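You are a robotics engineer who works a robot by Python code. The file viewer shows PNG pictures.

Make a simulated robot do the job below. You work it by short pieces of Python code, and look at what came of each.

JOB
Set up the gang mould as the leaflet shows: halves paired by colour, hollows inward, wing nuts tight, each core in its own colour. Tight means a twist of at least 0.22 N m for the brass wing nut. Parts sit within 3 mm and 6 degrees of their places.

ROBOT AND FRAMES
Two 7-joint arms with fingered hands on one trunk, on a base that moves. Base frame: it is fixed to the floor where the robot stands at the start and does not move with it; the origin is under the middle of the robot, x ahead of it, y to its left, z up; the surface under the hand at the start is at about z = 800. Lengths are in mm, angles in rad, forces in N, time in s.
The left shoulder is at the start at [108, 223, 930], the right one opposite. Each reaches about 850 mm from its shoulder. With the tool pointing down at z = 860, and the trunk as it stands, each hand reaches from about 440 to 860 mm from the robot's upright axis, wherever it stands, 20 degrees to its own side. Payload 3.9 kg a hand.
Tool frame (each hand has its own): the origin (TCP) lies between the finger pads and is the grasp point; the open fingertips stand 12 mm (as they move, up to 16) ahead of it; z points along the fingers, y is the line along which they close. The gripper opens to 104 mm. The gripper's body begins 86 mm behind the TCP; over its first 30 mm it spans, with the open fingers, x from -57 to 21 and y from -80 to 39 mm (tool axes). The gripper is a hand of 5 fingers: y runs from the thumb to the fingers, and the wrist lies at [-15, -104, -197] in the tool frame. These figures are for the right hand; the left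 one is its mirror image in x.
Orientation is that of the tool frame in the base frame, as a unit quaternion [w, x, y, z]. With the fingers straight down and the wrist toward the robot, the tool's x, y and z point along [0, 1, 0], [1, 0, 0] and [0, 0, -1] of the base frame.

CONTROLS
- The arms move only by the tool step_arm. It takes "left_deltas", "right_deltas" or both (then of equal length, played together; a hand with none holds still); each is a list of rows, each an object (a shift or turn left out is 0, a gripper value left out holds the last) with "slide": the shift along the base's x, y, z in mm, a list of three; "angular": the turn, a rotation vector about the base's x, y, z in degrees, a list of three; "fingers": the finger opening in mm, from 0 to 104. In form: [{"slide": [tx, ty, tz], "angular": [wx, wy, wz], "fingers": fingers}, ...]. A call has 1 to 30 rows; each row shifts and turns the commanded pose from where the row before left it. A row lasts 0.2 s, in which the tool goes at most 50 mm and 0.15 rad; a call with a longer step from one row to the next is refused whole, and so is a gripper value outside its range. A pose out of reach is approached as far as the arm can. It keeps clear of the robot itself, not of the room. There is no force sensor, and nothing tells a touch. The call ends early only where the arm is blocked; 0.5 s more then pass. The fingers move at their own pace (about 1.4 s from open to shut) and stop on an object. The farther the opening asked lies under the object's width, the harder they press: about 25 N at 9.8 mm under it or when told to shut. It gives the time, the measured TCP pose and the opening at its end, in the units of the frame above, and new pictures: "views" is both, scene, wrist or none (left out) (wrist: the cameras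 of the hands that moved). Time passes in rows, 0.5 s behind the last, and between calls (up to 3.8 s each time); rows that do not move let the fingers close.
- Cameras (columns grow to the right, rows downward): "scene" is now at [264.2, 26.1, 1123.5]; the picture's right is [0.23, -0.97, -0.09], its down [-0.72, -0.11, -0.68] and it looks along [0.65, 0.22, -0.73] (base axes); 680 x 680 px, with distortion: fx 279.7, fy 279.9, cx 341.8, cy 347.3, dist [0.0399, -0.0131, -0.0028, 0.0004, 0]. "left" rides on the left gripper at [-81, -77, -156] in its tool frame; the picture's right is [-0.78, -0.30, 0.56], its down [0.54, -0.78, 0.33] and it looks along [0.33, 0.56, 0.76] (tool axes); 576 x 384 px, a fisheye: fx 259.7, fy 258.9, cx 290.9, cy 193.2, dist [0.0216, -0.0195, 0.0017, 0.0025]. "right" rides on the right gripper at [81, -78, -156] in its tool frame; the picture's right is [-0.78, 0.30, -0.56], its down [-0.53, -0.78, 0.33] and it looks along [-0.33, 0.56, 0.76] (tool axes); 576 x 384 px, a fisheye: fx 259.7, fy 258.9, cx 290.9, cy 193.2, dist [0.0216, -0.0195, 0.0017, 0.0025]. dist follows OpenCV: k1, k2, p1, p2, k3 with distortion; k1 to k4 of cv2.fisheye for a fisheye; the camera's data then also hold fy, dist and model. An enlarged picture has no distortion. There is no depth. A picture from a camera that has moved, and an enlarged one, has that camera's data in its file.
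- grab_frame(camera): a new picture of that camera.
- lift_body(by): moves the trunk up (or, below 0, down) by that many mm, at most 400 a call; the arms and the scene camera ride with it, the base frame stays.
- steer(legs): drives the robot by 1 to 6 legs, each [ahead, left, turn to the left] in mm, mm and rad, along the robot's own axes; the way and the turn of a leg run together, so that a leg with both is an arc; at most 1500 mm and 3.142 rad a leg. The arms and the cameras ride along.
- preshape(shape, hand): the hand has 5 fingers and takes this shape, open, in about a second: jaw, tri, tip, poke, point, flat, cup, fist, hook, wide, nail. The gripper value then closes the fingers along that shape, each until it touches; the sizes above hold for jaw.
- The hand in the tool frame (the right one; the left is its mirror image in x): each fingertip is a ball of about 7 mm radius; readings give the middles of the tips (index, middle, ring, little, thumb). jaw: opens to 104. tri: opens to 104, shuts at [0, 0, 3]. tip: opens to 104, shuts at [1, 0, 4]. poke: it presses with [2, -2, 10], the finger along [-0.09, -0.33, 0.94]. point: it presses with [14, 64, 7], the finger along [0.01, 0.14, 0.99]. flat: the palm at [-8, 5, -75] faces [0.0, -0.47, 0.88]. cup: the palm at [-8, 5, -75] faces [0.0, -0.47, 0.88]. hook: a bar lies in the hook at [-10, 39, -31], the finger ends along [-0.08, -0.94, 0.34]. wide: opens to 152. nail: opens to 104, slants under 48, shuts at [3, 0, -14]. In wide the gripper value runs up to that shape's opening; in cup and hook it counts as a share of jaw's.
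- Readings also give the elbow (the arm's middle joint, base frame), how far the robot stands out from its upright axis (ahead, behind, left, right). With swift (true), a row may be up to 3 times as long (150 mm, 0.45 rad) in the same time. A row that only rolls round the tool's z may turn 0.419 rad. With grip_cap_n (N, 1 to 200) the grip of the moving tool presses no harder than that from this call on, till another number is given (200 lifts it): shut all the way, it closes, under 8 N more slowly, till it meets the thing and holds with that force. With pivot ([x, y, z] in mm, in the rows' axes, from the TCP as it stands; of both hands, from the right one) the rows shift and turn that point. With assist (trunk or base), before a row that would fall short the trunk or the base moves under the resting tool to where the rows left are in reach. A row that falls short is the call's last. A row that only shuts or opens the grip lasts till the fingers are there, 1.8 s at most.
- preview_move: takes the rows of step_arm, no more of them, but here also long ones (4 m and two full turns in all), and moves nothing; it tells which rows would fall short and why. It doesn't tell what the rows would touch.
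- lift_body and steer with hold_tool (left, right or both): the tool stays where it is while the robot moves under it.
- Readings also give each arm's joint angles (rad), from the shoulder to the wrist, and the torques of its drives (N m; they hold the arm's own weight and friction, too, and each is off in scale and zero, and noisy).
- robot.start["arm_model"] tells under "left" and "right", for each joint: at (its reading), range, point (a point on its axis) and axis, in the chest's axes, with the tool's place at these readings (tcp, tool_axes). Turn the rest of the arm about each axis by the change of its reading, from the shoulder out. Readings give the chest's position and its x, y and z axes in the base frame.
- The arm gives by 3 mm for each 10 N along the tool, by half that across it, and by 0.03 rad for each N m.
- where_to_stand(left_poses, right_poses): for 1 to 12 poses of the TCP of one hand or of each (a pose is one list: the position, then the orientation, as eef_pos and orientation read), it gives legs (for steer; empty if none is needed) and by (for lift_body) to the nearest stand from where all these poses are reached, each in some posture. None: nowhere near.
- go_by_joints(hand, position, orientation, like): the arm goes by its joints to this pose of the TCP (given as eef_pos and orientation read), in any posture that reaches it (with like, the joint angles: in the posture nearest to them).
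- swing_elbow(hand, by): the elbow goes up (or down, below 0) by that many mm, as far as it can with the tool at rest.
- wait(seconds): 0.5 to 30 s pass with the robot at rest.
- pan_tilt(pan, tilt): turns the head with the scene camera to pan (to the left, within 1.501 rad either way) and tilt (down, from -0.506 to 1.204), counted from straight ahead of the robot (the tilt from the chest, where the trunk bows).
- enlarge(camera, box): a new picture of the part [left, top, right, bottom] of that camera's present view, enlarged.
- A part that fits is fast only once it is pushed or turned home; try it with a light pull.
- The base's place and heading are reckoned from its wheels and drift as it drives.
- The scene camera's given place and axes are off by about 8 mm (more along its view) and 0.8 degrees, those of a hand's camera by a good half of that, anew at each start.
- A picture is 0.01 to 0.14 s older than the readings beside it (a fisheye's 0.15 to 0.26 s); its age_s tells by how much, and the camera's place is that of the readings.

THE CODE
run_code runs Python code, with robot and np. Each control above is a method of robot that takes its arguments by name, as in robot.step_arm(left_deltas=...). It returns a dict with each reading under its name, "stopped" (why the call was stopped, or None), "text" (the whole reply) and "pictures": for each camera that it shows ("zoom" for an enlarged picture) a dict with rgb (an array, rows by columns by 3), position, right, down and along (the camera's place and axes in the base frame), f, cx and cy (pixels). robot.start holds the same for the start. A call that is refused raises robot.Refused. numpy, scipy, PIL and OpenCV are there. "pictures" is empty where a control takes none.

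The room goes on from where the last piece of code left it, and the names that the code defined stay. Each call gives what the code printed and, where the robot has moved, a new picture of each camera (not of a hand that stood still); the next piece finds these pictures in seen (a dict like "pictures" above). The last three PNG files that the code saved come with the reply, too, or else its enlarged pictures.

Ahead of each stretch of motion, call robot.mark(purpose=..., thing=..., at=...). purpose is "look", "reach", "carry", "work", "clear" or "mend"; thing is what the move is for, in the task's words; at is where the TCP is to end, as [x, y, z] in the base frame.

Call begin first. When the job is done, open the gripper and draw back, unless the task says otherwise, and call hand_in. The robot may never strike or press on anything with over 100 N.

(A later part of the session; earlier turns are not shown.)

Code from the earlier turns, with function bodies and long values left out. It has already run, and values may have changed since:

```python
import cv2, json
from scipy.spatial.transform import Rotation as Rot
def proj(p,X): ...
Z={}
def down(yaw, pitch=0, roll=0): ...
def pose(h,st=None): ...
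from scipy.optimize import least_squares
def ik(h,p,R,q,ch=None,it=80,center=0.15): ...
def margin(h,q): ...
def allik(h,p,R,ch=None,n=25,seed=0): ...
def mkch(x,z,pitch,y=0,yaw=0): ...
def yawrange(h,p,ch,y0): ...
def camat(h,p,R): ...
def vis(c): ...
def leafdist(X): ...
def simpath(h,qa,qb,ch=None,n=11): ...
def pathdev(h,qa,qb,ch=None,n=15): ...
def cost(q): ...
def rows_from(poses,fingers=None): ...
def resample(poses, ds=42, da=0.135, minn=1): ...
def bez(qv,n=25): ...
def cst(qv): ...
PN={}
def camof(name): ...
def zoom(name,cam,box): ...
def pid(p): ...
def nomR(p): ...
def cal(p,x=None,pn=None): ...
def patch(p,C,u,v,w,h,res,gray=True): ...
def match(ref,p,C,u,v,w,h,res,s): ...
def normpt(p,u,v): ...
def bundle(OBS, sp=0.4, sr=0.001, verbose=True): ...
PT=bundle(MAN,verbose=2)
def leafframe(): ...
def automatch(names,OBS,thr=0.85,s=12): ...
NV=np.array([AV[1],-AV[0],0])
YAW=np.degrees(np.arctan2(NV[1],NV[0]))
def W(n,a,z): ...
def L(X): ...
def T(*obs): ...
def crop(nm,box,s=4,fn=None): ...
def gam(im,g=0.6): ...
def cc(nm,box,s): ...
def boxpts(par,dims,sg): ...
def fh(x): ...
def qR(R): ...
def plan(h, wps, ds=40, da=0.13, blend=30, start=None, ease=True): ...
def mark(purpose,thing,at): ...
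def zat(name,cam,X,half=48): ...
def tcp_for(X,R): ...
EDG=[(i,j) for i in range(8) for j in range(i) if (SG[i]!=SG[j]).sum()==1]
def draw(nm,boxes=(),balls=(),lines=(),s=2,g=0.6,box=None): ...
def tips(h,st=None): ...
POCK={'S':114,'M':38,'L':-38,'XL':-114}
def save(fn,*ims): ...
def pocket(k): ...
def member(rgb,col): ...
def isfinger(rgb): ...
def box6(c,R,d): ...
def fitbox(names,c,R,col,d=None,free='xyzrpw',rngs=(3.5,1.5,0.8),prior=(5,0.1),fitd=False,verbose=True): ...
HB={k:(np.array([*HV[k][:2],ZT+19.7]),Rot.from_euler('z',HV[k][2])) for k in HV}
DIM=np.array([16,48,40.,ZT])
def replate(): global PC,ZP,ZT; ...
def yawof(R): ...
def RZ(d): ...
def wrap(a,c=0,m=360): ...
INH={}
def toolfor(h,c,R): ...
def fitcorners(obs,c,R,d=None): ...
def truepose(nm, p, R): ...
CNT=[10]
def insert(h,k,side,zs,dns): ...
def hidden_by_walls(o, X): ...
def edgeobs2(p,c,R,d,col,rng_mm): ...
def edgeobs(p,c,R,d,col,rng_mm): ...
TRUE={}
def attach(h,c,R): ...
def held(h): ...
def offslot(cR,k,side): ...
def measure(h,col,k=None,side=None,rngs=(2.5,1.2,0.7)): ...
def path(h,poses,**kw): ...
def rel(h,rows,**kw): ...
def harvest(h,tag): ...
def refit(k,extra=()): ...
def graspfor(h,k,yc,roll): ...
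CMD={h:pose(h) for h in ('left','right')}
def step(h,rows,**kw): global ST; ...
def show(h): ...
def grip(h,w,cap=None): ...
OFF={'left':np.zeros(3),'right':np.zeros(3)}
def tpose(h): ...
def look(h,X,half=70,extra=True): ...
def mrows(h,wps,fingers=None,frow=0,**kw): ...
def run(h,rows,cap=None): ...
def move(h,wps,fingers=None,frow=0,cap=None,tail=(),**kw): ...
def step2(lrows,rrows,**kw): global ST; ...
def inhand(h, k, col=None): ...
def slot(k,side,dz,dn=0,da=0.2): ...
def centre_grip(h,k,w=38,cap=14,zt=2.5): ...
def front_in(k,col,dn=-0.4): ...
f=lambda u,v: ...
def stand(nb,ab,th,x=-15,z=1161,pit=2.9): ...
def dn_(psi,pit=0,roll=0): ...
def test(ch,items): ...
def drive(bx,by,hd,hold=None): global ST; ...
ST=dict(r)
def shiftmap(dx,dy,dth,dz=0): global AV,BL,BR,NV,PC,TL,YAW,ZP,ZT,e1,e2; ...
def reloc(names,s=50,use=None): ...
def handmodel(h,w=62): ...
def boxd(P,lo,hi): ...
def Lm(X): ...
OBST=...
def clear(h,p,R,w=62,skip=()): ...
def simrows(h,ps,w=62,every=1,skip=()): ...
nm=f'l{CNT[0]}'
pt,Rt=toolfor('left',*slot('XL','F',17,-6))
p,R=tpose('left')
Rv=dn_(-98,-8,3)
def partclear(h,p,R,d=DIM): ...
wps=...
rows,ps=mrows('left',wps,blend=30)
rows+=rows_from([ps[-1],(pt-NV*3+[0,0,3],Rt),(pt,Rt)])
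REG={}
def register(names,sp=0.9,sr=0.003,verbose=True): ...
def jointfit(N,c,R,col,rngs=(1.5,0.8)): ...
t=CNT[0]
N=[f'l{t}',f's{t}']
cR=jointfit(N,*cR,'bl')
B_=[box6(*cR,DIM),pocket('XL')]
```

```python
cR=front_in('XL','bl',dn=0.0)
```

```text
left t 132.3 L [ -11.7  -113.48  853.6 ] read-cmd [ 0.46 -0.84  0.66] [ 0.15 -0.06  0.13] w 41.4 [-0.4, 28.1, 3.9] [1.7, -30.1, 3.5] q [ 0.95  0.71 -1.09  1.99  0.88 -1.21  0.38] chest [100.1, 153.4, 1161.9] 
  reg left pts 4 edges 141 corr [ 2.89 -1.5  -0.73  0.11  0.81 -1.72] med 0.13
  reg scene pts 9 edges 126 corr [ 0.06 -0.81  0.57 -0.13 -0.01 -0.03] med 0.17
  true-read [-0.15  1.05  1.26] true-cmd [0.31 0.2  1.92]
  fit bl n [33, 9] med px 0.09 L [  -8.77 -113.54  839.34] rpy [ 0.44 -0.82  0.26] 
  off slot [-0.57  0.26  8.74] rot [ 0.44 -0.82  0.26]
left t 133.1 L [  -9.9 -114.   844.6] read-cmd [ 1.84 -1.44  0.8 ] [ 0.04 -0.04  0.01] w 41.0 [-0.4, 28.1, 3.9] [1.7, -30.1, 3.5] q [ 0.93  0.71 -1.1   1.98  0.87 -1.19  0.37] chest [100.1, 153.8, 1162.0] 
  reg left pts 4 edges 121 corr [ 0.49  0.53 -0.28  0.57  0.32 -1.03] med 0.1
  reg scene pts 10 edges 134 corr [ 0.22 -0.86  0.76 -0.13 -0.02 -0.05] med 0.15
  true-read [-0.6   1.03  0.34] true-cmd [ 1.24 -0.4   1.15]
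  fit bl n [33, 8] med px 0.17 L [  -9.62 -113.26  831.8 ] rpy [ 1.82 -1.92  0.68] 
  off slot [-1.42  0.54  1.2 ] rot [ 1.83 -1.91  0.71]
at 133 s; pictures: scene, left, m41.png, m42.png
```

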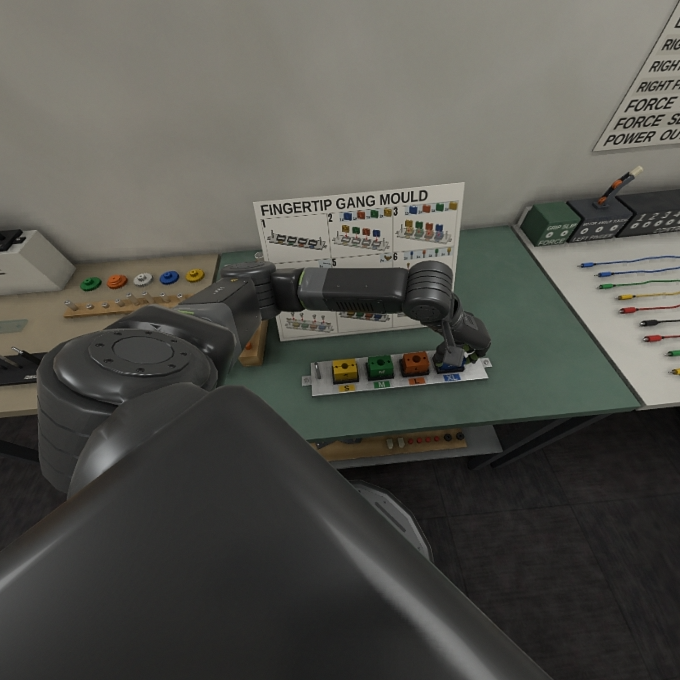

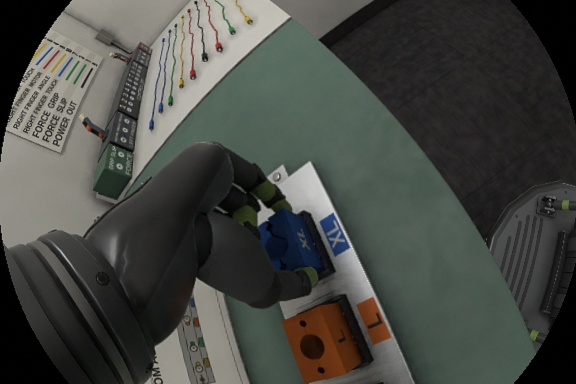

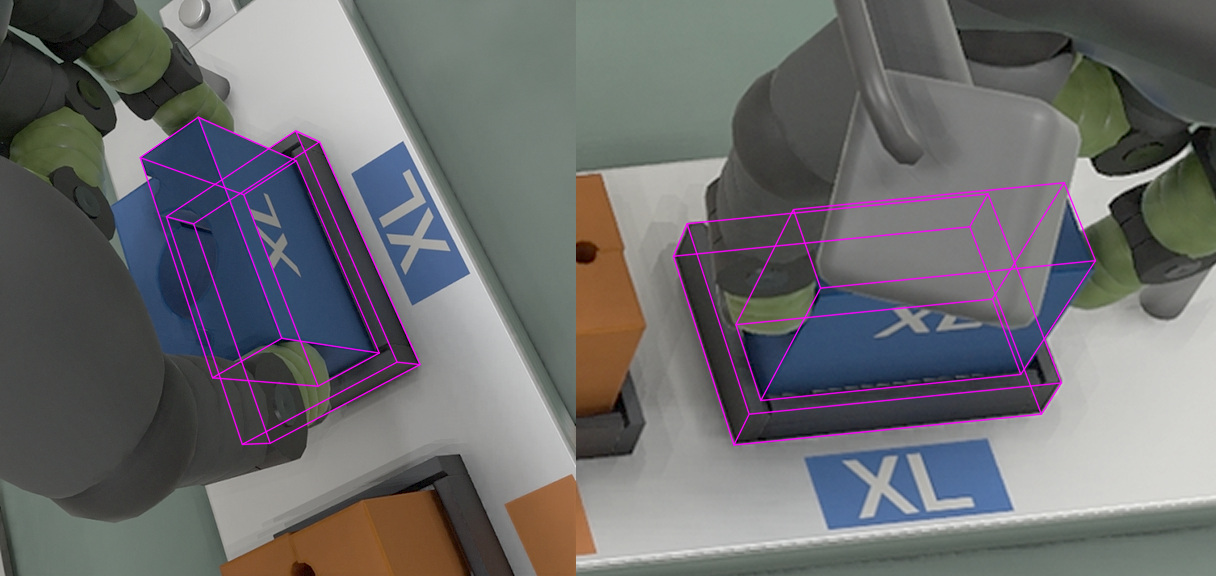

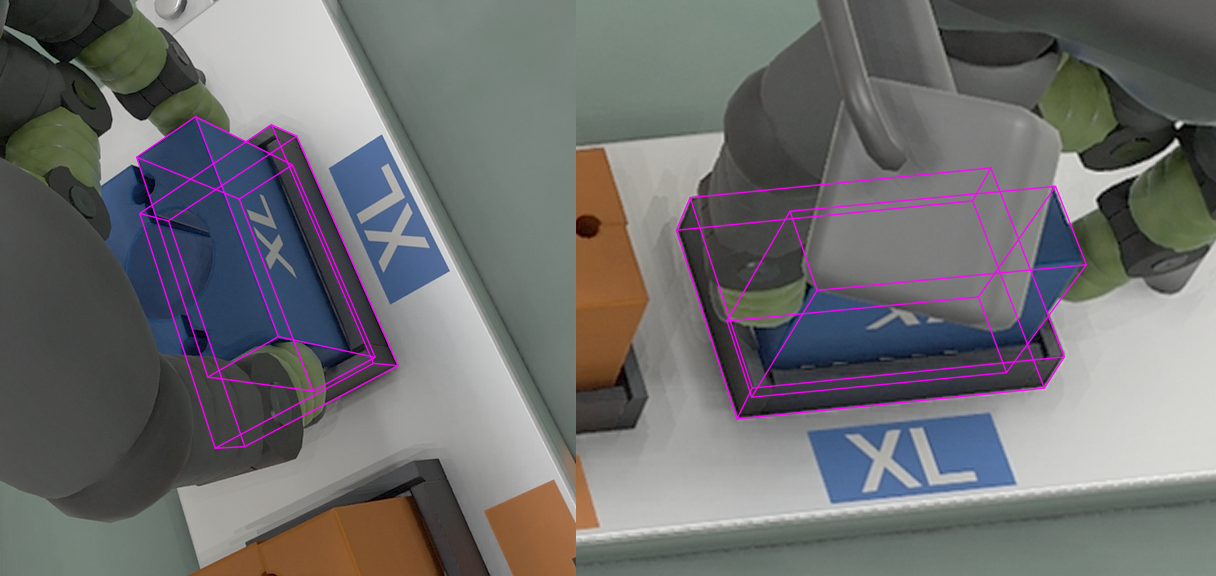

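```python
OBST['moulds']=([-17,-139,800],[17,139,851])
p,R=tpose('left');mark("clear","blue front half",p+[0,0,50])
grip('left',53)
Rb=dn_(-89.7,0,0)
wps=[(p+[0,0,55],R),(W(75,130,925),dn_(-95,0,2)),(W(125,370,915),Rb),(W(212.6,409.3,875),Rb)]
rows,ps=mrows('left',wps,blend=40)
print([ (round(min(clear('left',p_,R_,54).values()))) for p_,R_ in ps])
mark("reach","clamp bar",W(212.6,409.3,821))
run('left',rows)
r=robot.preshape(shape='tri',hand='left');ST=dict(r);print(ST['left_fingertips'],ST['left_width'])
zoom('s43_a','scene',[295,315,410,430]);zoom('s43_b','scene',[390,305,505,420]);zoom('s43_rack','scene',[190,245,305,385])
```

```text
left t 134.6 L [ -10.91 -113.96  843.6 ] read-cmd [ 0.84 -1.24 -0.2 ] [ 0.03 -0.05  0.12] w 53.0 [-0.1, 34.5, 4.3] [0.3, -35.3, 3.0] q [ 0.93  0.71 -1.1   1.98  0.87 -1.19  0.37] chest [100.1, 153.6, 1162.0] 
[-8, 4, 31, 42, 46, 51, 58, 67, 68, 59, 51, 43, 35, 32, 47, 40, 34, 34, 33]
left t 139.4 L [210.97 407.63 873.2 ] read-cmd [-0.62 -1.8  -0.65] [0.13 0.22 0.03] w 53.0 [-0.1, 34.5, 4.3] [0.3, -35.3, 3.0] q [ 1.22  1.97 -1.66  1.5   2.5  -1.04 -1.62] chest [99.7, 155.9, 1160.0] 
[[-8.1, 57.6, 3.3], [9.2, 53.8, 4.4], [25.1, -6.8, -55.1], [35.6, -7.9, -62.4], [0.3, -58.4, 2.5]] 97.9
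at 141 s; pictures: scene, left, 484_zoom.png, 485_zoom.png, 486_zoom.png
```

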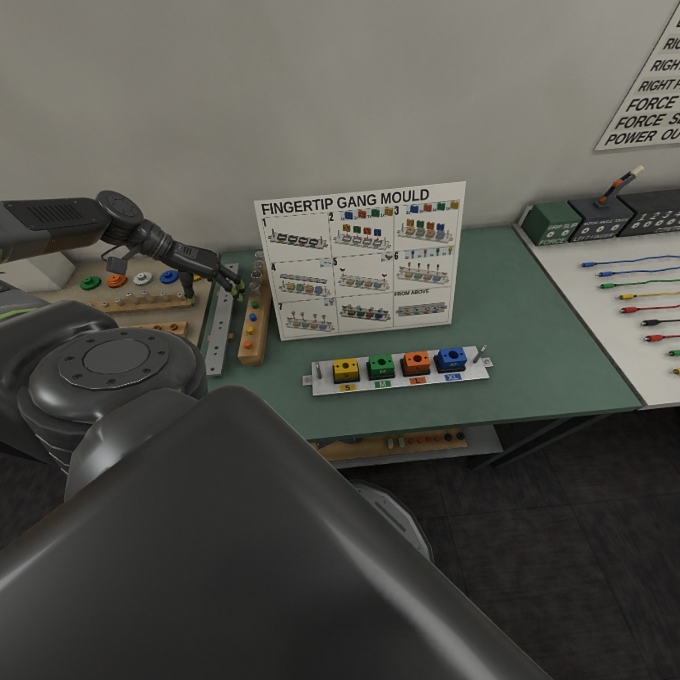

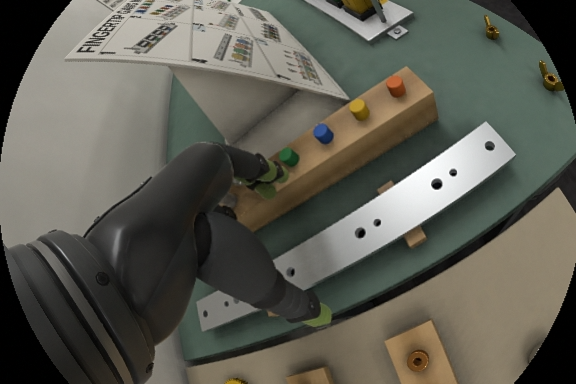

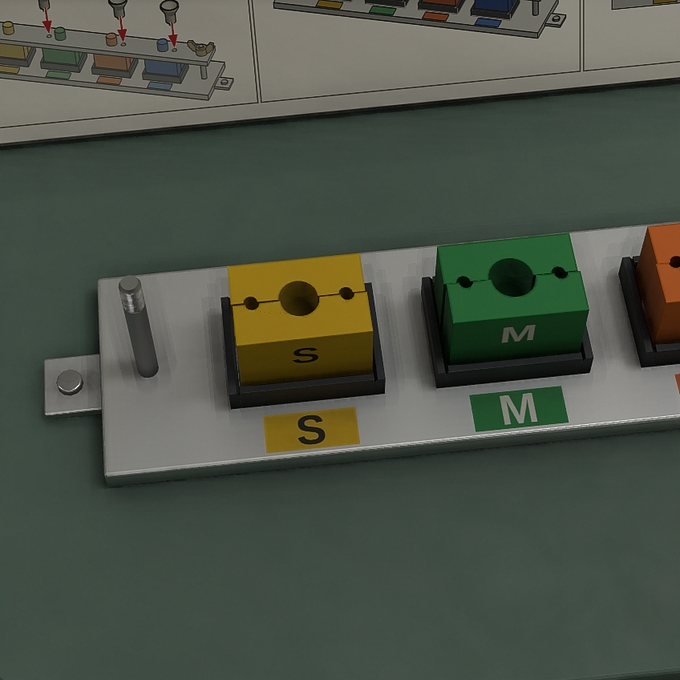

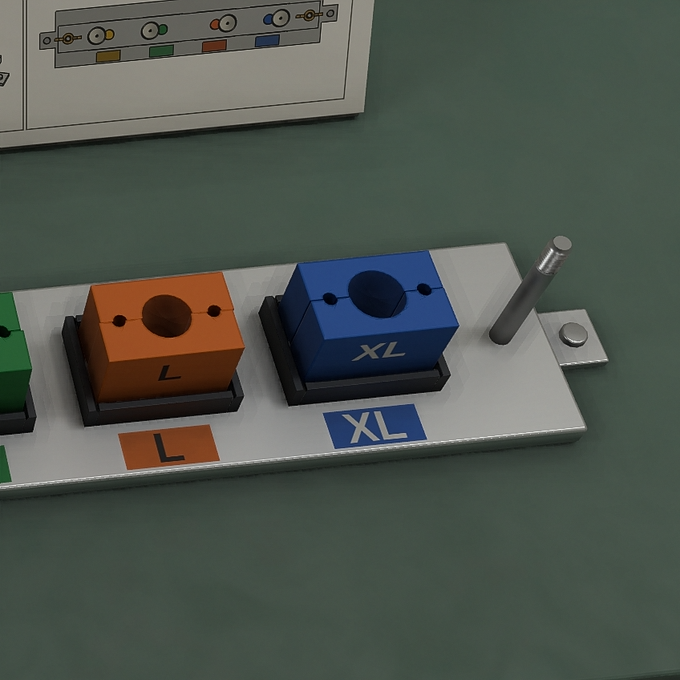

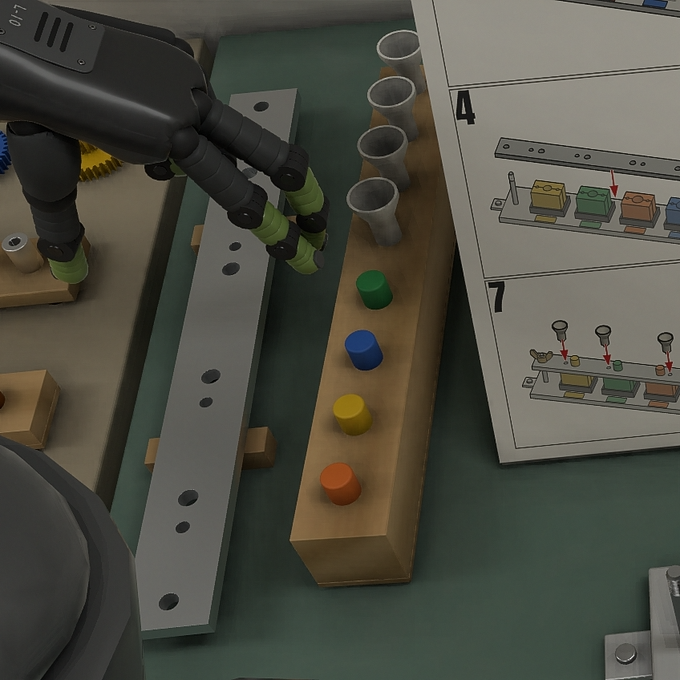

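```python
zoom('l43_a','left',[330,150,460,280]);zoom('l43_b','left',[420,100,540,220]);zoom('l43_c','left',[190,235,320,365]);zoom('l43_d','left',[270,50,430,210]);zoom('l43_e','left',[110,0,330,130])
zat('s43_c','scene',W(120,390,822),57);zoom('s43_d','scene',[250,180,470,400])
register(['l43_a','l43_b','l43_c','l43_d','l43_e','s43_a','s43_b','s43_rack','s43_c','s43_d'])
def circ(cx,cy,z,r,n=24):
    t=np.linspace(0,2*np.pi,n,endpoint=False);return np.stack([cx+r*np.cos(t),cy+r*np.sin(t),np.full(n,z)],1),np.stack([np.cos(t),np.sin(t),0*t],1)
def rimobs(p,X,Nrm,rng_mm,pol=0,gmin=4,chan=None):
    # X world points, Nrm outward in-plane normals; pol +1: brighter outside
    H,Wd=p['rgb'].shape[:2];dep=(X-p['position'])@p['along']
    if dep.min()<30:return np.zeros(0,int),np.zeros((0,2)),np.zeros((0,2))
    if '_bl' not in p:p['_bl']=cv2.GaussianBlur(p['rgb'].astype(np.float32),(0,0),0.9)
    im=p['_bl'];u=proj(p,X);Tn=np.cross(Nrm[0],Nrm[len(Nrm)//4]) if len(Nrm)>3 else None
    out=[]
    ax=np.cross(Nrm[0],Nrm[len(Nrm)//4]);ax=ax/np.linalg.norm(ax) if np.linalg.norm(ax)>0.1 else np.array([0,0,1.])
    tg=proj(p,X+0.1*np.cross(ax,Nrm))-u;nn_=np.stack([tg[:,1],-tg[:,0]],1);nn_/=np.linalg.norm(nn_,axis=1)[:,None]+1e-9
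    nn_*=np.sign(((proj(p,X+0.1*Nrm)-u)*nn_).sum(1))[:,None]
    for i in range(len(X)):
        rp=max(2.5,rng_mm*p['f']/dep[i]);ts=np.arange(-rp-2,rp+2.01,0.5);S=(u[i]+ts[:,None]*nn_[i]).astype(np.float32)
        if S.min()<1 or S[:,0].max()>Wd-2 or S[:,1].max()>H-2:continue
        pr=cv2.remap(im,S[None,:,0],S[None,:,1],cv2.INTER_LINEAR)[0];d=pr[2:]-pr[:-2]
        g=np.r_[0,(np.linalg.norm(d,axis=1)/1.73 if pol==0 else pol*d.mean(1)),0]
        sc=g*np.exp(-0.7*(ts/rp)**2);sc[:3]=0;sc[-3:]=0;j=sc.argmax()
        if g[j]<gmin*0.5 or j<3:continue
        while 3<j<len(g)-4 and max(g[j-1],g[j+1])>g[j]: j+=1 if g[j+1]>g[j-1] else -1
        w=np.maximum(g[j-2:j+3],0)**2;out.append((i,u[i]+nn_[i]*(ts[j-2:j+3]@w/w.sum()),nn_[i]))
    if not out:return np.zeros(0,int),np.zeros((0,2)),np.zeros((0,2))
    return np.array([o[0] for o in out]),np.array([o[1] for o in out]),np.array([o[2] for o in out])
HOLES=[(-172,0),(-130.5,2),(-114,1),(-54.5,2),(-38,1),(38,1),(54.5,2),(114,1),(130.5,2),(172,0)]
HR=np.array([4.5,5,3.5,16.5])
def holepos(k,hr): y,t=HOLES[k];return y if t<2 else np.sign(y)*(abs(y)-16.5+hr[3])
def findhole(p,C,u,v,r,s=6):
    res=0.25;n=int((r+3)/res);S_=int(s/res);im=patch(p,C,u,v,2*(n+S_)+1,2*(n+S_)+1,res)
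    if im is None:return None
    yy,xx=np.mgrid[-n:n+1,-n:n+1];t=np.clip((np.hypot(xx,yy)*res-r)*2+0.5,0,1).astype(np.float32)
    m=cv2.matchTemplate(im,t,cv2.TM_CCOEFF_NORMED);j,i=np.unravel_index(m.argmax(),m.shape)
    return C+(i-S_)*res*u+(j-S_)*res*v,m[j,i]
def fitbar(names,c,R,fitr=False,s=5,prior=(3,0.03),verbose=True):
    # bar frame: origin top centre, y along
    hr=HR.copy();c0,R0=c,R;ps={n:cal(n) for n in names};A=[]
    for n,p in ps.items():
        for k,(y,t) in enumerate(HOLES):
            f_=findhole(p,c+R.apply([0,holepos(k,hr),0]),R.apply([1,0,0]),R.apply([0,1,0]),hr[t],s)
            if f_ and f_[1]>0.7:
                l,nr=circ(0,0,0,hr[t],28);idx,u,nn_=rimobs(p,f_[0]+R.apply(l),R.apply(nr),0.8,pol=1)
                if len(idx)>14:A.append((n,k,nr[idx],u,nn_))
    def ap(x): return c0+x[:3],Rot.from_rotvec(x[3:6]/100)*R0,(HR+x[6:] if fitr else HR)
    def res(x):
        c,R,hr=ap(x);return [((proj(ps[n],c+R.apply(l*hr[HOLES[k][1]]+[0,holepos(k,hr),0]))-u)*nn_).sum(1) for n,k,l,u,nn_ in A]
    def fun(x): return np.r_[np.concatenate(res(x))/2.0,x[:3]/prior[0],x[3:6]/100/prior[1]]
    s_=least_squares(fun,np.zeros(10 if fitr else 6));s_=least_squares(fun,s_.x,loss='cauchy',f_scale=0.7);c,R,hr=ap(s_.x)
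    if verbose:print('  bar',[(a[0],a[1],round(float(np.median(np.abs(r))),1)) for a,r in zip(A,res(s_.x))]);print('  centre',L(c),'ends',L(c+R.apply([0,172,0])),L(c+R.apply([0,-172,0])),'roll',np.degrees(R.apply([1,0,0])[2]).round(2),hr if fitr else '')
    return (c,R,hr) if fitr else (c,R)
BAR=(W(212.6,409.3,822.5),RZ(YAW-89.7))
c,R,hr=fitbar(['l43_a','l43_b','l43_c','s43_rack','s43_c'],*BAR,fitr=True);HR=hr;BAR=(c,R)
def barlines(c,R): return [c+R.apply(np.vstack([circ(0,holepos(k,HR),0,HR[t])[0]]*2)[:25]) for k,(y,t) in enumerate(HOLES)]+[c+R.apply([[-20,-184,0],[20,-184,0],[20,184,0],[-20,184,0],[-20,-184,0]])]
save('a9.png',draw('l43_a',lines=barlines(*BAR),s=1,g=1),draw('s43_c',lines=barlines(*BAR),balls=tips('left'),s=1))
```

```text
reg left pts 6 edges 16 corr [ 0.97 -1.09  0.54 -0.98  1.01  0.2 ] med 0.26
  reg scene pts 56 edges 249 corr [ 0.37 -0.7   0.98 -0.22 -0.08  0.06] med 0.14
  bar [('l43_a', 2, 0.6), ('l43_a', 3, 0.6), ('l43_a', 4, 0.7), ('l43_b', 0, 1.3), ('l43_b', 1, 0.5), ('l43_c', 8, 0.5), ('l43_c', 9, 0.4), ('s43_rack', 0, 0.1), ('s43_rack', 1, 0.1), ('s43_rack', 2, 0.1), ('s43_rack', 3, 0.2), ('s43_rack', 4, 0.2), ('s43_rack', 5, 0.2), ('s43_rack', 6, 0.2), ('s43_rack', 9, 0.3), ('s43_c', 0, 0.1), ('s43_c', 1, 0.2), ('s43_c', 2, 0.2), ('s43_c', 3, 0.2), ('s43_c', 4, 0.2), ('s43_c', 5, 0.4), ('s43_c', 6, 0.3)]
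  centre [213.19 410.32 822.19] ends [385.19 411.52 822.43] [ 41.2  409.13 821.95] roll 0.53 [ 4.49  4.82  3.32 17.03]
at 141 s; pictures: a9.png
```

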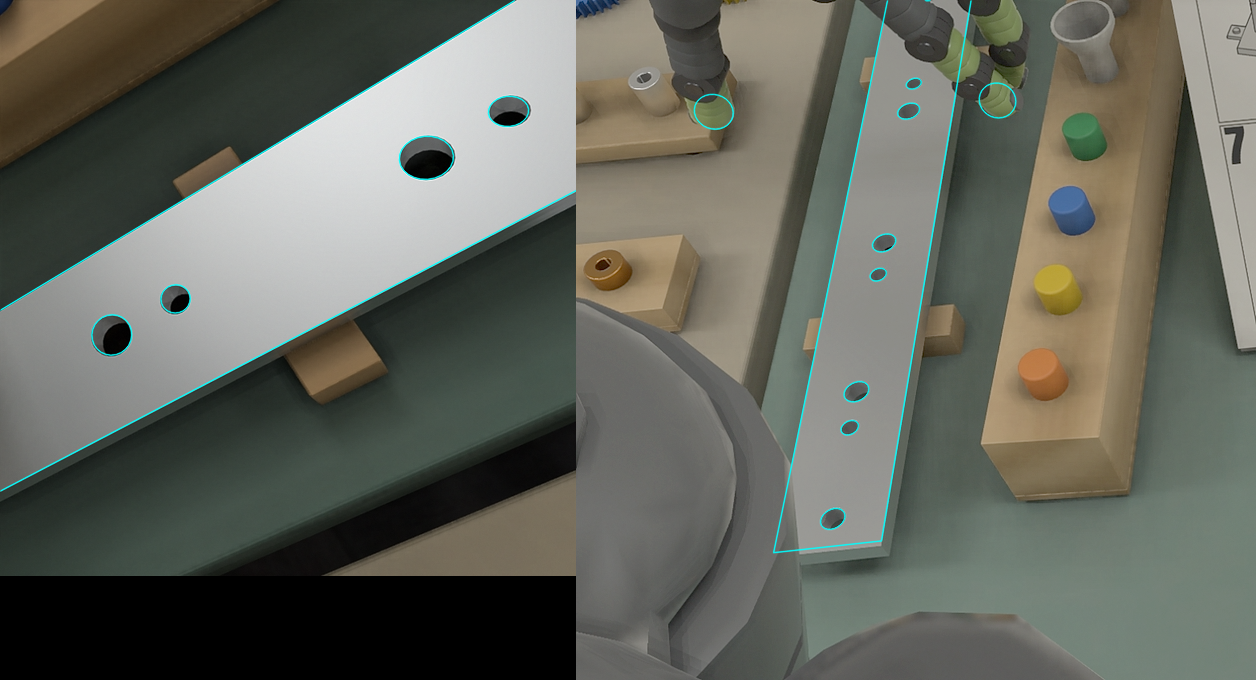

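```python
TRUE['left']=(ST['time_s'],truepose('l43_a',*pose('left')));OFF['left']=TRUE['left'][1][0]-CMD['left'][0];print(OFF['left'])
BAR=(BAR[0],RZ(yawof(BAR[1])))
Rb=down(yawof(BAR[1]));g=tcp_for(BAR[0]-[0,0,4.2],Rb)
mark("reach","clamp bar",g)
move('left',[(g+[0,0,12],Rb)],fingers=54,ds=14,ease=False,tail=[(g+[0,0,4],Rb),(g,Rb)])
def bar_inhand(c,R,s=5):
    CNT[0]+=1;t=f'l{CNT[0]}';names=[]
    for i,y in enumerate((-46,-135,172)):
        zat(f'{t}_{i}','left',c+R.apply([0,y,0]),62);names.append(f'{t}_{i}')
    cR=fitbar(names,c,R,s=s);p,Rt=pose('left');INH['left']=(Rt.inv().apply(cR[0]-p),Rt.inv()*cR[1]);print('  top centre in tool',INH['left'][0],(INH['left'][1]*Rot.from_euler('x',180,degrees=True)).as_euler('xyz',degrees=True));return names
N=bar_inhand(*BAR);print(ST['left_fingertips'])
```

```text
[ 1.34 -2.27 -0.64]
left t 142.0 L [211.83 409.28 820.4 ] read-cmd [-0.17 -3.09 -1.23] [-0.07 -0.04 -0.07] w 52.0 [-8.7, 32.7, 4.2] [0.7, -34.2, 2.2] q [ 1.26  1.89 -1.85  1.43  2.6  -0.95 -1.77] chest [99.8, 156.0, 1160.0] 
  bar [('l43_0', 3, 0.4), ('l43_0', 4, 0.2), ('l43_1', 0, 0.3), ('l43_1', 1, 0.2), ('l43_1', 2, 0.2), ('l43_2', 7, 0.1)]
  centre [213.04 408.35 821.76] ends [385.03 409.37 821.61] [ 41.04 407.33 821.92] roll 0.67 
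  top centre in tool [ 1.21  0.94 -1.36] [-0.29  0.57 89.99]
[[-8.7, 32.7, 4.2], [9.3, 32.5, 3.9], [24.7, -7.3, -55.7], [35.6, -7.9, -62.4], [0.7, -34.2, 2.2]]
at 142 s; pictures: scene, left, 499_zoom.png, 501_zoom.png, 503_zoom.png
```

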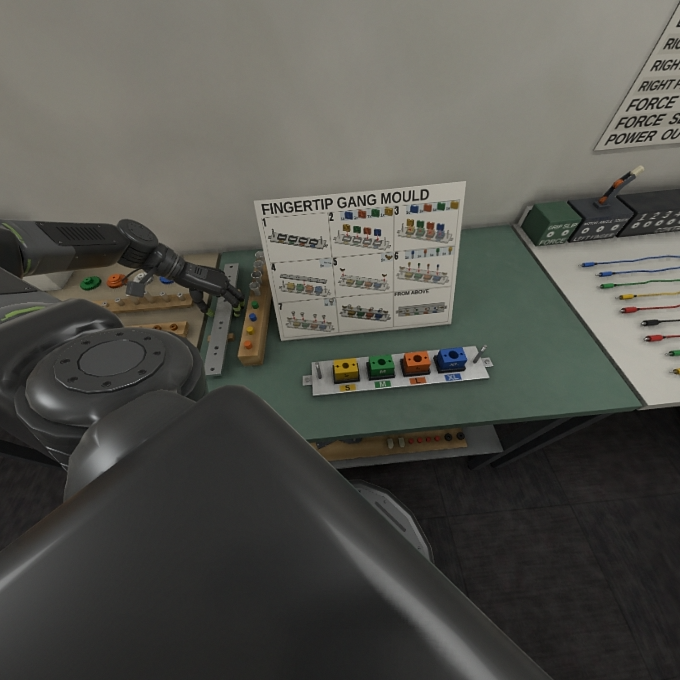

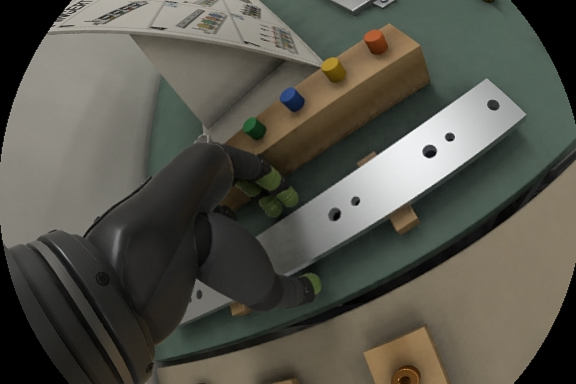

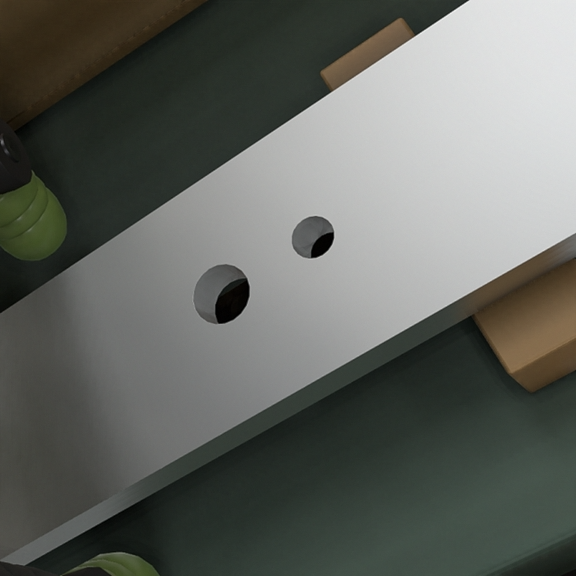

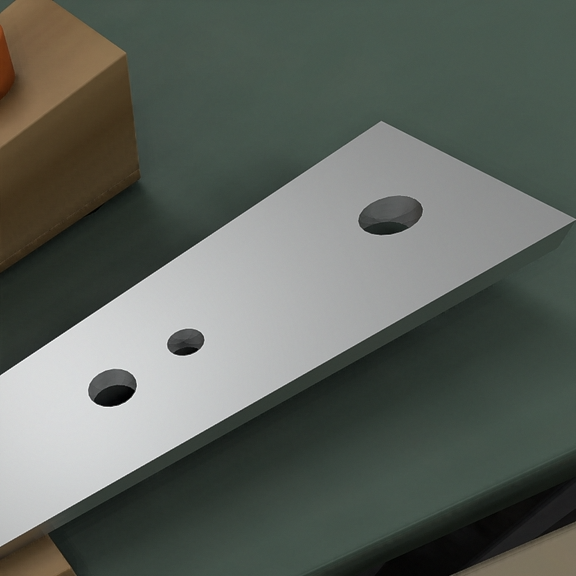

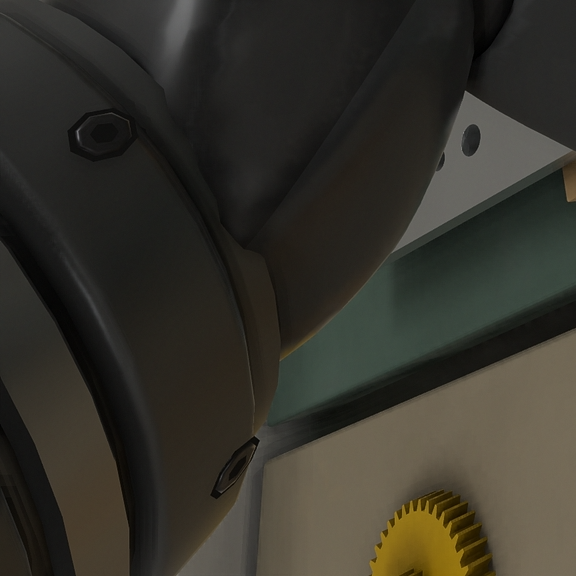

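```python
grip('left',26,cap=30);print(ST['left_fingertips'])
p,R=tpose('left')
mark("carry","clamp bar",W(0,0,858))
move('left',[(p+[0,0,8],R)],ease=False,tail=[(p+[0,0,26],R),(p+[0,0,50],R),(p+[0,0,70],R),(p+[0,0,80],R)])
p_,R_=pose('left');N=bar_inhand(p_+R_.apply(INH['left'][0]),R_*INH['left'][1],s=7)
```

```text
left t 143.3 L [211.83 409.28 820.  ] read-cmd [-0.17 -3.09 -1.63] [-0.07 -0.04 -0.07] w 31.7 [-8.4, 23.5, 4.5] [-0.1, -25.1, 3.4] q [ 1.26  1.89 -1.85  1.43  2.6  -0.95 -1.77] chest [100.0, 155.9, 1160.0] 
[[-8.4, 23.5, 4.5], [8.6, 24.4, 4.4], [25.1, -7.0, -60.9], [35.3, -7.4, -66.8], [-0.1, -25.1, 3.4]]
left t 144.8 L [211.58 410.86 900.1 ] read-cmd [-0.17 -1.49 -1.53] [ 0.04 -0.05 -0.07] w 32.5 [-8.4, 23.5, 4.5] [0.3, -26.4, 3.1] q [ 1.22  2.01 -1.59  1.51  2.48 -1.1  -1.58] chest [100.2, 156.1, 1160.0] 
  bar [('l44_0', 3, 0.2), ('l44_0', 4, 0.2), ('l44_1', 0, 0.2), ('l44_1', 1, 0.2), ('l44_1', 2, 0.2), ('l44_2', 7, 0.2)]
  centre [213.17 410.5  902.57] ends [385.17 411.54 901.45] [ 41.18 409.47 903.69] roll 0.66 
  top centre in tool [ 1.6   0.36 -2.46] [-0.6   0.68 89.98]
at 145 s; pictures: scene, left, 509_zoom.png, 511_zoom.png, 513_zoom.png
```

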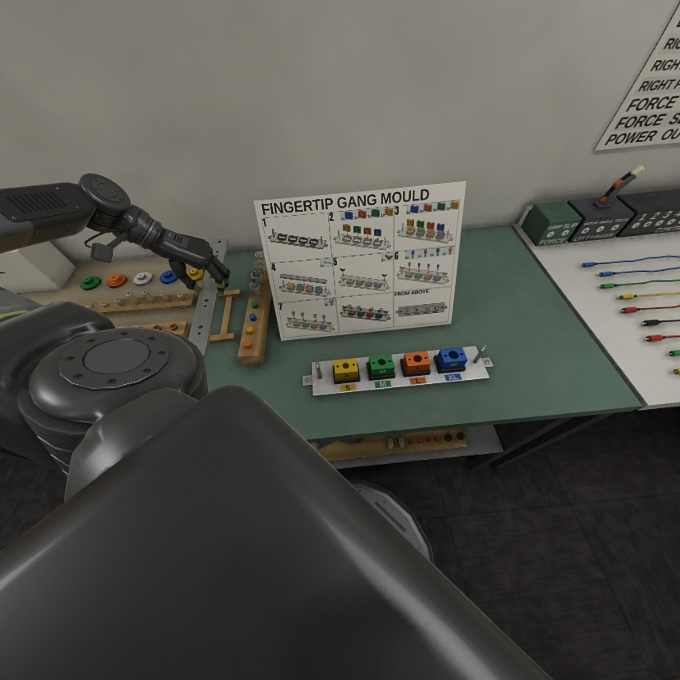

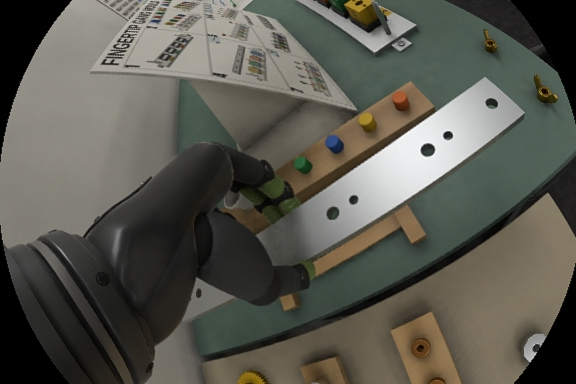

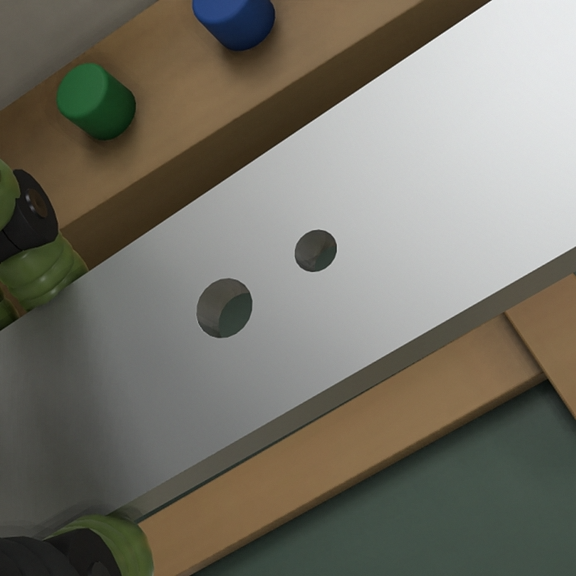

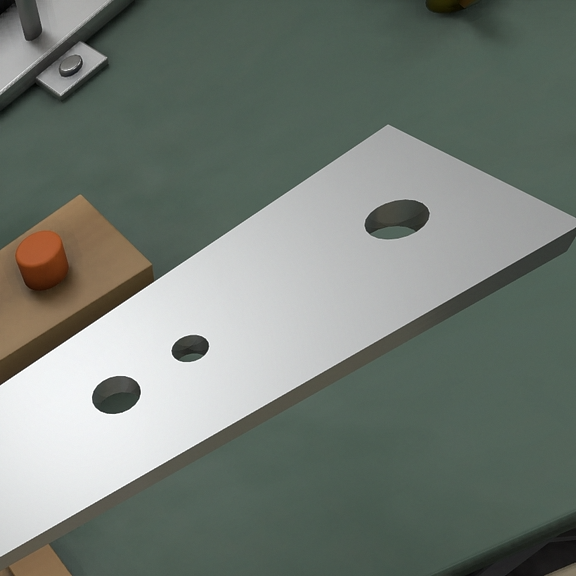

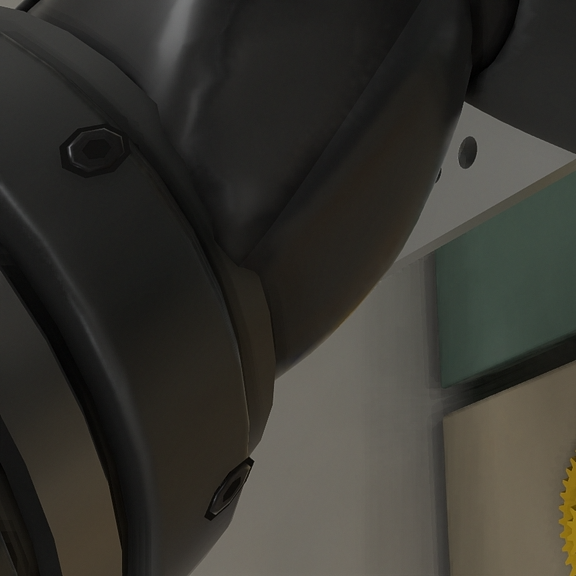

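```python
def barpose(n,a,z,psi): return W(n,a,z),RZ(YAW+psi)
def barclear(p,R):
    c,Rb=p+R.apply(INH['left'][0]),R*INH['left'][1]
    V=c+Rb.apply([[x,y,-8] for x in(-20,20) for y in np.linspace(-187,187,25)]);P=Lm(V)
    return {'B'+k:boxd(P,*b).min() for k,b in OBST.items()}|{'Bleaf':leafdist(V).min()}
def trywps(wps,**kw):
    rows,ps=mrows('left',wps,**kw);q=np.array(ST['left_joint angles'])
    for p_,R_ in ps[::2]+[ps[-1]]:
        q,e,a=ik('left',p_,R_,q,it=20,center=0.0);o=barclear(p_,R_)|clear('left',p_,R_,40);print(L(p_).round(),q,{k:round(v) for k,v in sorted(o.items(),key=lambda t:t[1])[:3]})
    print(len(rows),robot.preview_move(left_deltas=rows[:30])['text'][:400]);return rows
wps=[toolfor('left',*barpose(*w)) for w in [(75,385,905,-96),(35,250,905,-130),(8,90,902,-168),(0,0,896,-180),(0,0,885,-180)]]
rows=trywps(wps,blend=50,ds=34,da=0.10)
```

```text
[213. 410. 901.] [ 1.21  2.   -1.59  1.5   2.48 -1.1  -1.58] {'fun': 50, 'rack': 58, 'cores': 59}
[164. 402. 902.] [ 1.21  2.12 -1.61  1.71  2.45 -1.03 -1.57] {'Bfun': 48, 'cores': 52, 'rack': 54}
[100. 388. 902.] [ 1.19  2.26 -1.64  1.96  2.41 -0.96 -1.57] {'Bfun': 29, 'cores': 43, 'Bcores': 47}
[ 64. 354. 903.] [ 1.17  2.26 -1.62  2.1   2.36 -0.94 -1.58] {'Bfun': 21, 'cores': 34, 'Bcores': 38}
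[ 51. 310. 903.] [ 1.13  2.15 -1.54  2.17  2.3  -0.96 -1.55] {'Bleaf': 2, 'cores': 33, 'Bguss': 36}
[ 39. 266. 902.] [ 1.1   2.01 -1.44  2.21  2.23 -1.   -1.5 ] {'Bguss': 0, 'Bleaf': 2, 'cores': 40}
[ 29. 220. 902.] [ 1.09  1.82 -1.34  2.21  2.16 -1.08 -1.44] {'Bleaf': 3, 'Bguss': 29, 'postL': 29}
[ 21. 173. 901.] [ 1.09  1.61 -1.27  2.17  2.09 -1.19 -1.38] {'postL': 19, 'BpostL': 24, 'Bleaf': 27}
[ 14. 126. 900.] [ 1.12  1.38 -1.22  2.1   2.04 -1.31 -1.37] {'BpostL': 26, 'moulds': 38, 'Bmoulds': 44}
[  7.  71. 898.] [ 1.16  1.13 -1.22  1.98  1.99 -1.44 -1.39] {'BpostL': 21, 'moulds': 36, 'Bmoulds': 42}
[  1.   6. 894.] [ 1.22  0.87 -1.24  1.78  1.95 -1.55 -1.44] {'BpostR': 21, 'BpostL': 22, 'moulds': 32}
[  0.   2. 883.] [ 1.2   0.85 -1.25  1.76  1.94 -1.54 -1.46] {'BpostR': 17, 'BpostL': 17, 'moulds': 22}
21 every row is in reach
left fingertips at the last pose, as now bent (base frame): [[437.0, -51.0, 879.0], [434.0, -66.0, 879.0], [459.0, -87.0, 948.0], [458.0, -99.0, 953.0], [485.0, -66.0, 880.0]]
at 145 s; pictures: scene
```

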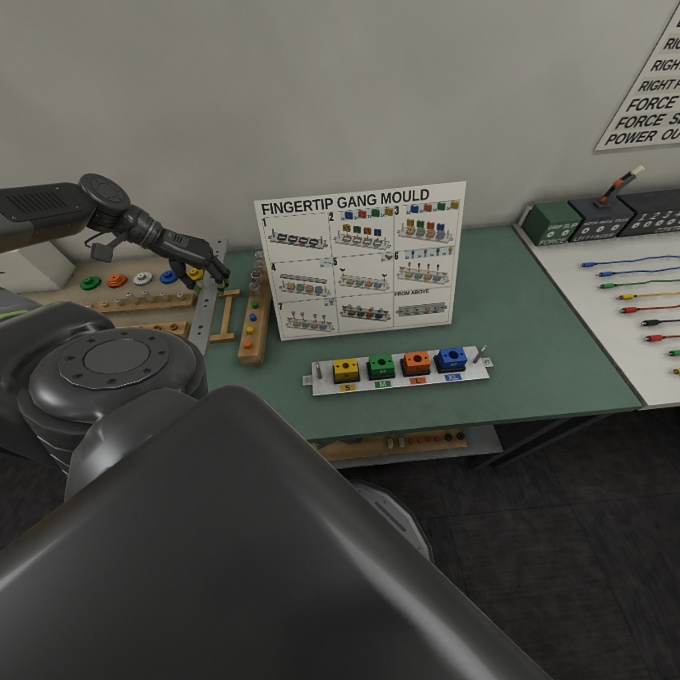

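```python
wps=[toolfor('left',*barpose(*w)) for w in [(40,405,912,-97),(-22,350,912,-132),(-18,160,906,-168),(0,0,897,-180),(0,0,885,-180)]]
rows=trywps(wps,blend=40,ds=34,da=0.10)
_,ps=mrows('left',wps,blend=40,ds=10,da=0.03);print(min(barclear(*x)['Bleaf'] for x in ps))
```

```text
[213. 410. 901.] [ 1.21  2.   -1.59  1.5   2.48 -1.1  -1.58] {'fun': 50, 'rack': 58, 'cores': 59}
[164. 409. 903.] [ 1.21  2.13 -1.62  1.7   2.46 -1.05 -1.59] {'Bfun': 56, 'cores': 58, 'rack': 60}
[ 97. 407. 907.] [ 1.2   2.29 -1.66  1.93  2.43 -1.   -1.62] {'Bfun': 48, 'cores': 59, 'rack': 61}
[ 37. 401. 909.] [ 1.2   2.43 -1.69  2.11  2.39 -0.99 -1.67] {'Bfun': 34, 'Bcores': 50, 'Brack': 62}
[ 15. 385. 910.] [ 1.19  2.41 -1.67  2.18  2.35 -1.05 -1.74] {'Bleaf': 38, 'Bfun': 40, 'Bcores': 45}
[ -5. 367. 910.] [ 1.18  2.37 -1.64  2.24  2.31 -1.1  -1.8 ] {'Bleaf': 23, 'Bcores': 45, 'Brack': 62}
[-20. 342. 909.] [ 1.15  2.29 -1.59  2.31  2.25 -1.13 -1.81] {'Bleaf': 36, 'Bcores': 48, 'Brack': 62}
[-21. 287. 908.] [ 1.12  2.07 -1.47  2.35  2.19 -1.13 -1.69] {'BpostL': 39, 'Bleaf': 57, 'Bmoulds': 62}
[-20. 229. 906.] [ 1.1   1.8  -1.34  2.33  2.12 -1.2  -1.55] {'BpostL': 30, 'Bmoulds': 49, 'postL': 57}
[-18. 169. 904.] [ 1.11  1.5  -1.25  2.25  2.06 -1.32 -1.46] {'postL': 21, 'BpostL': 26, 'Bmoulds': 47}
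[-11. 104. 900.] [ 1.15  1.23 -1.23  2.1   2.01 -1.42 -1.4 ] {'BpostL': 23, 'moulds': 39, 'Bmoulds': 44}
[ -4.  38. 897.] [ 1.2   0.98 -1.24  1.9   1.97 -1.51 -1.41] {'BpostL': 20, 'BpostR': 28, 'moulds': 35}
[  0.   2. 883.] [ 1.21  0.85 -1.26  1.76  1.94 -1.53 -1.46] {'BpostR': 17, 'BpostL': 17, 'moulds': 22}
[  0.   2. 883.] [ 1.21  0.85 -1.26  1.76  1.94 -1.53 -1.46] {'BpostR': 17, 'BpostL': 17, 'moulds': 22}
24 every row is in reach
left fingertips at the last pose, as now bent (base frame): [[437.0, -51.0, 879.0], [435.0, -67.0, 879.0], [459.0, -87.0, 948.0], [458.0, -99.0, 954.0], [485.0, -67.0, 880.0]]
12.673204555591761
at 145 s; pictures: scene
```

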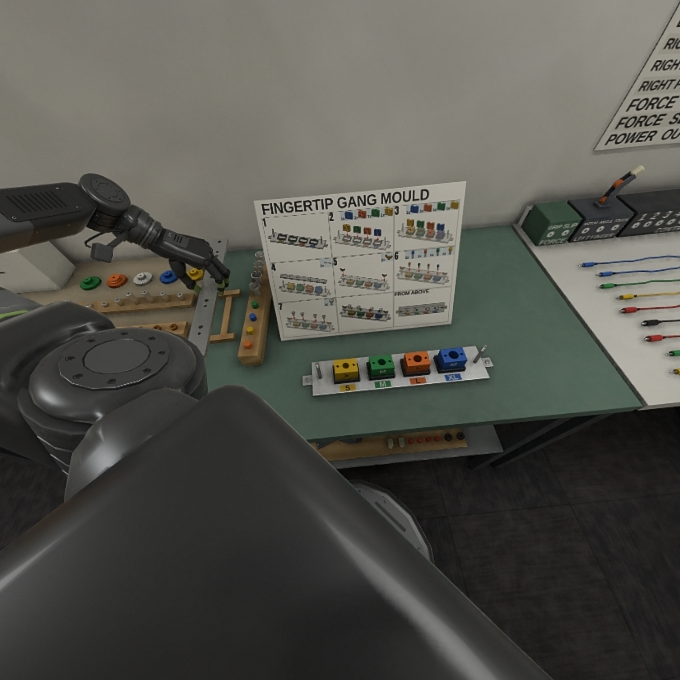

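```python
wps=[toolfor('left',*barpose(*w)) for w in [(30,405,922,-101),(-48,362,926,-139),(-25,160,910,-170),(0,0,897,-180),(0,0,885.5,-180)]]
_,ps=mrows('left',wps,blend=40,ds=10,da=0.03);m=min(barclear(*x)['Bleaf'] for x in ps);print(m)
rows=trywps(wps,blend=40,ds=34,da=0.10)
if m>33:
    mark("carry","clamp bar",W(0,0,858))
    run('left',rows)
```

```text
30.22575028665322
[213. 410. 901.] [ 1.21  2.   -1.59  1.5   2.48 -1.1  -1.58] {'fun': 50, 'rack': 58, 'cores': 59}
[163. 409. 906.] [ 1.21  2.13 -1.61  1.7   2.46 -1.07 -1.6 ] {'Bfun': 54, 'cores': 60, 'rack': 62}
[ 95. 407. 913.] [ 1.2   2.3  -1.64  1.93  2.43 -1.04 -1.63] {'Bfun': 46, 'cores': 64, 'Bcores': 65}
[ 30. 403. 919.] [ 1.2   2.45 -1.66  2.12  2.39 -1.05 -1.7 ] {'Bfun': 43, 'Bcores': 57, 'Brack': 72}
[  3. 392. 921.] [ 1.19  2.45 -1.65  2.2   2.35 -1.12 -1.78] {'Bleaf': 36, 'Bcores': 56, 'Bfun': 58}
[-21. 379. 922.] [ 1.18  2.43 -1.62  2.27  2.31 -1.18 -1.85] {'Bleaf': 38, 'Bcores': 58, 'Brack': 75}
[-42. 363. 923.] [ 1.17  2.39 -1.59  2.35  2.26 -1.22 -1.9 ] {'Bcores': 63, 'Bleaf': 68, 'Brack': 75}
[-42. 307. 919.] [ 1.13  2.17 -1.48  2.41  2.21 -1.19 -1.77] {'BpostL': 43, 'Bmoulds': 66, 'Brack': 88}
[-34. 240. 914.] [ 1.1   1.84 -1.33  2.39  2.14 -1.22 -1.58] {'BpostL': 38, 'Bmoulds': 57, 'postL': 74}
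[-26. 173. 908.] [ 1.1   1.51 -1.24  2.28  2.06 -1.34 -1.46] {'postL': 26, 'BpostL': 31, 'Bmoulds': 52}
[-16. 106. 903.] [ 1.14  1.23 -1.21  2.11  2.01 -1.43 -1.4 ] {'BpostL': 25, 'moulds': 41, 'Bmoulds': 46}
[ -6.  39. 898.] [ 1.19  0.98 -1.22  1.91  1.97 -1.51 -1.41] {'BpostL': 21, 'BpostR': 30, 'moulds': 36}
[  0.   2. 883.] [ 1.2   0.85 -1.25  1.76  1.93 -1.54 -1.46] {'BpostR': 17, 'BpostL': 17, 'moulds': 22}
[  0.   2. 883.] [ 1.2   0.85 -1.25  1.76  1.93 -1.54 -1.46] {'BpostR': 17, 'BpostL': 17, 'moulds': 22}
24 every row is in reach
left fingertips at the last pose, as now bent (base frame): [[437.0, -51.0, 879.0], [434.0, -67.0, 879.0], [459.0, -87.0, 948.0], [458.0, -99.0, 953.0], [485.0, -67.0, 880.0]]
at 145 s; pictures: scene
```

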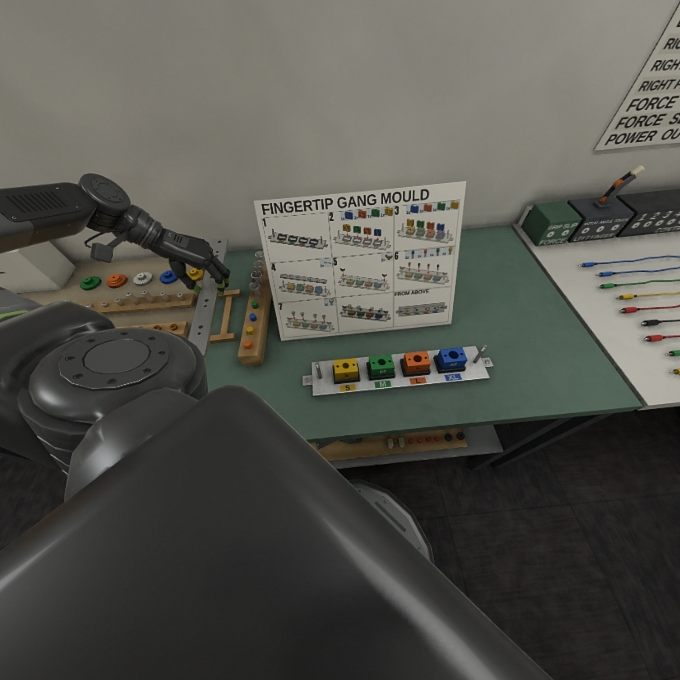

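```python
mark("carry","clamp bar",W(0,0,858))
run('left',rows)
def bar_measure(s=5):
    CNT[0]+=1;t=CNT[0];c,R=held('left');NL=[];NS=[]
    for i,y in enumerate((-46,-140)):
        zat(f'l{t}_{i}','left',c+R.apply([0,y,0]),70);NL.append(f'l{t}_{i}')
    for i,a in enumerate((130,-130,0)):
        zat(f's{t}_{i}','scene',W(0,a,c[2]-15),57);NS.append(f's{t}_{i}')
    zat(f's{t}_x','scene',W(150,60,870),100);zoom(f'l{t}_x','left',[330,10,576,256])
    register(NS+[f's{t}_x'])
    cR=fitbar(NS,c,R,s=s,prior=(3,0.02))
    p,Rt=pose('left');cl=fitbar(NL,p+Rt.apply(INH['left'][0]),Rt*INH['left'][1],s=s)
    print('  inhand',Rt.inv().apply(cl[0]-p),(Rt.inv()*cl[1]*Rot.from_euler('x',180,degrees=True)).as_euler('xyz',degrees=True))
    ims=[]
    for n,k in ((NS[0],'postL'),(NS[1],'postR')):
        u=proj(cal(n),PT[k])[0].astype(int);ims.append(draw(n,lines=barlines(*cR)+[PT[k]+np.vstack([circ(0,0,0,3.2)[0]]*2)[:25]],s=3,box=(max(0,u[0]-100),max(0,u[1]-100),min(680,u[0]+100),u[1]+100)))
    save(f'b{t}.png',*ims);print('  posts',L(PT['postL']),L(PT['postR']))
    return cR
BAR=bar_measure()
```

```text
left t 150.1 L [  0.9    2.79 882.9 ] read-cmd [ 2.03 -1.15 -0.77] [-0.08 -0.09  0.03] w 33.2 [-8.7, 23.9, 4.4] [-0.3, -25.2, 3.8] q [ 1.21  0.87 -1.27  1.78  1.94 -1.52 -1.47] chest [99.9, 153.7, 1162.3] 
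  reg scene pts 22 edges 145 corr [ 0.32 -0.8   1.09 -0.17 -0.07  0.04] med 0.14
  bar [('s45_0', 0, 0.1), ('s45_0', 1, 0.1), ('s45_0', 2, 0.1), ('s45_0', 3, 0.1), ('s45_0', 4, 0.2), ('s45_1', 7, 0.0), ('s45_1', 8, 0.1), ('s45_1', 9, 0.1), ('s45_2', 3, 0.1), ('s45_2', 4, 0.1)]
  centre [ -0.09   1.19 883.54] ends [   0.25 -170.78  880.68] [ -0.44 173.17 886.39] roll -0.36 
  bar [('l45_0', 3, 0.2), ('l45_1', 0, 0.2), ('l45_1', 1, 0.1), ('l45_1', 2, 0.1)]
  centre [ -0.81   1.31 884.12] ends [  -0.01 -170.69  882.81] [ -1.62 173.3  885.42] roll -0.01 
  inhand [ 1.5   1.69 -1.23] [-1.11  0.78 89.74]
  posts [  0.37 171.76 870.29] [   0.34 -172.31  871.93]
at 150 s; pictures: scene, left, b45.png
```

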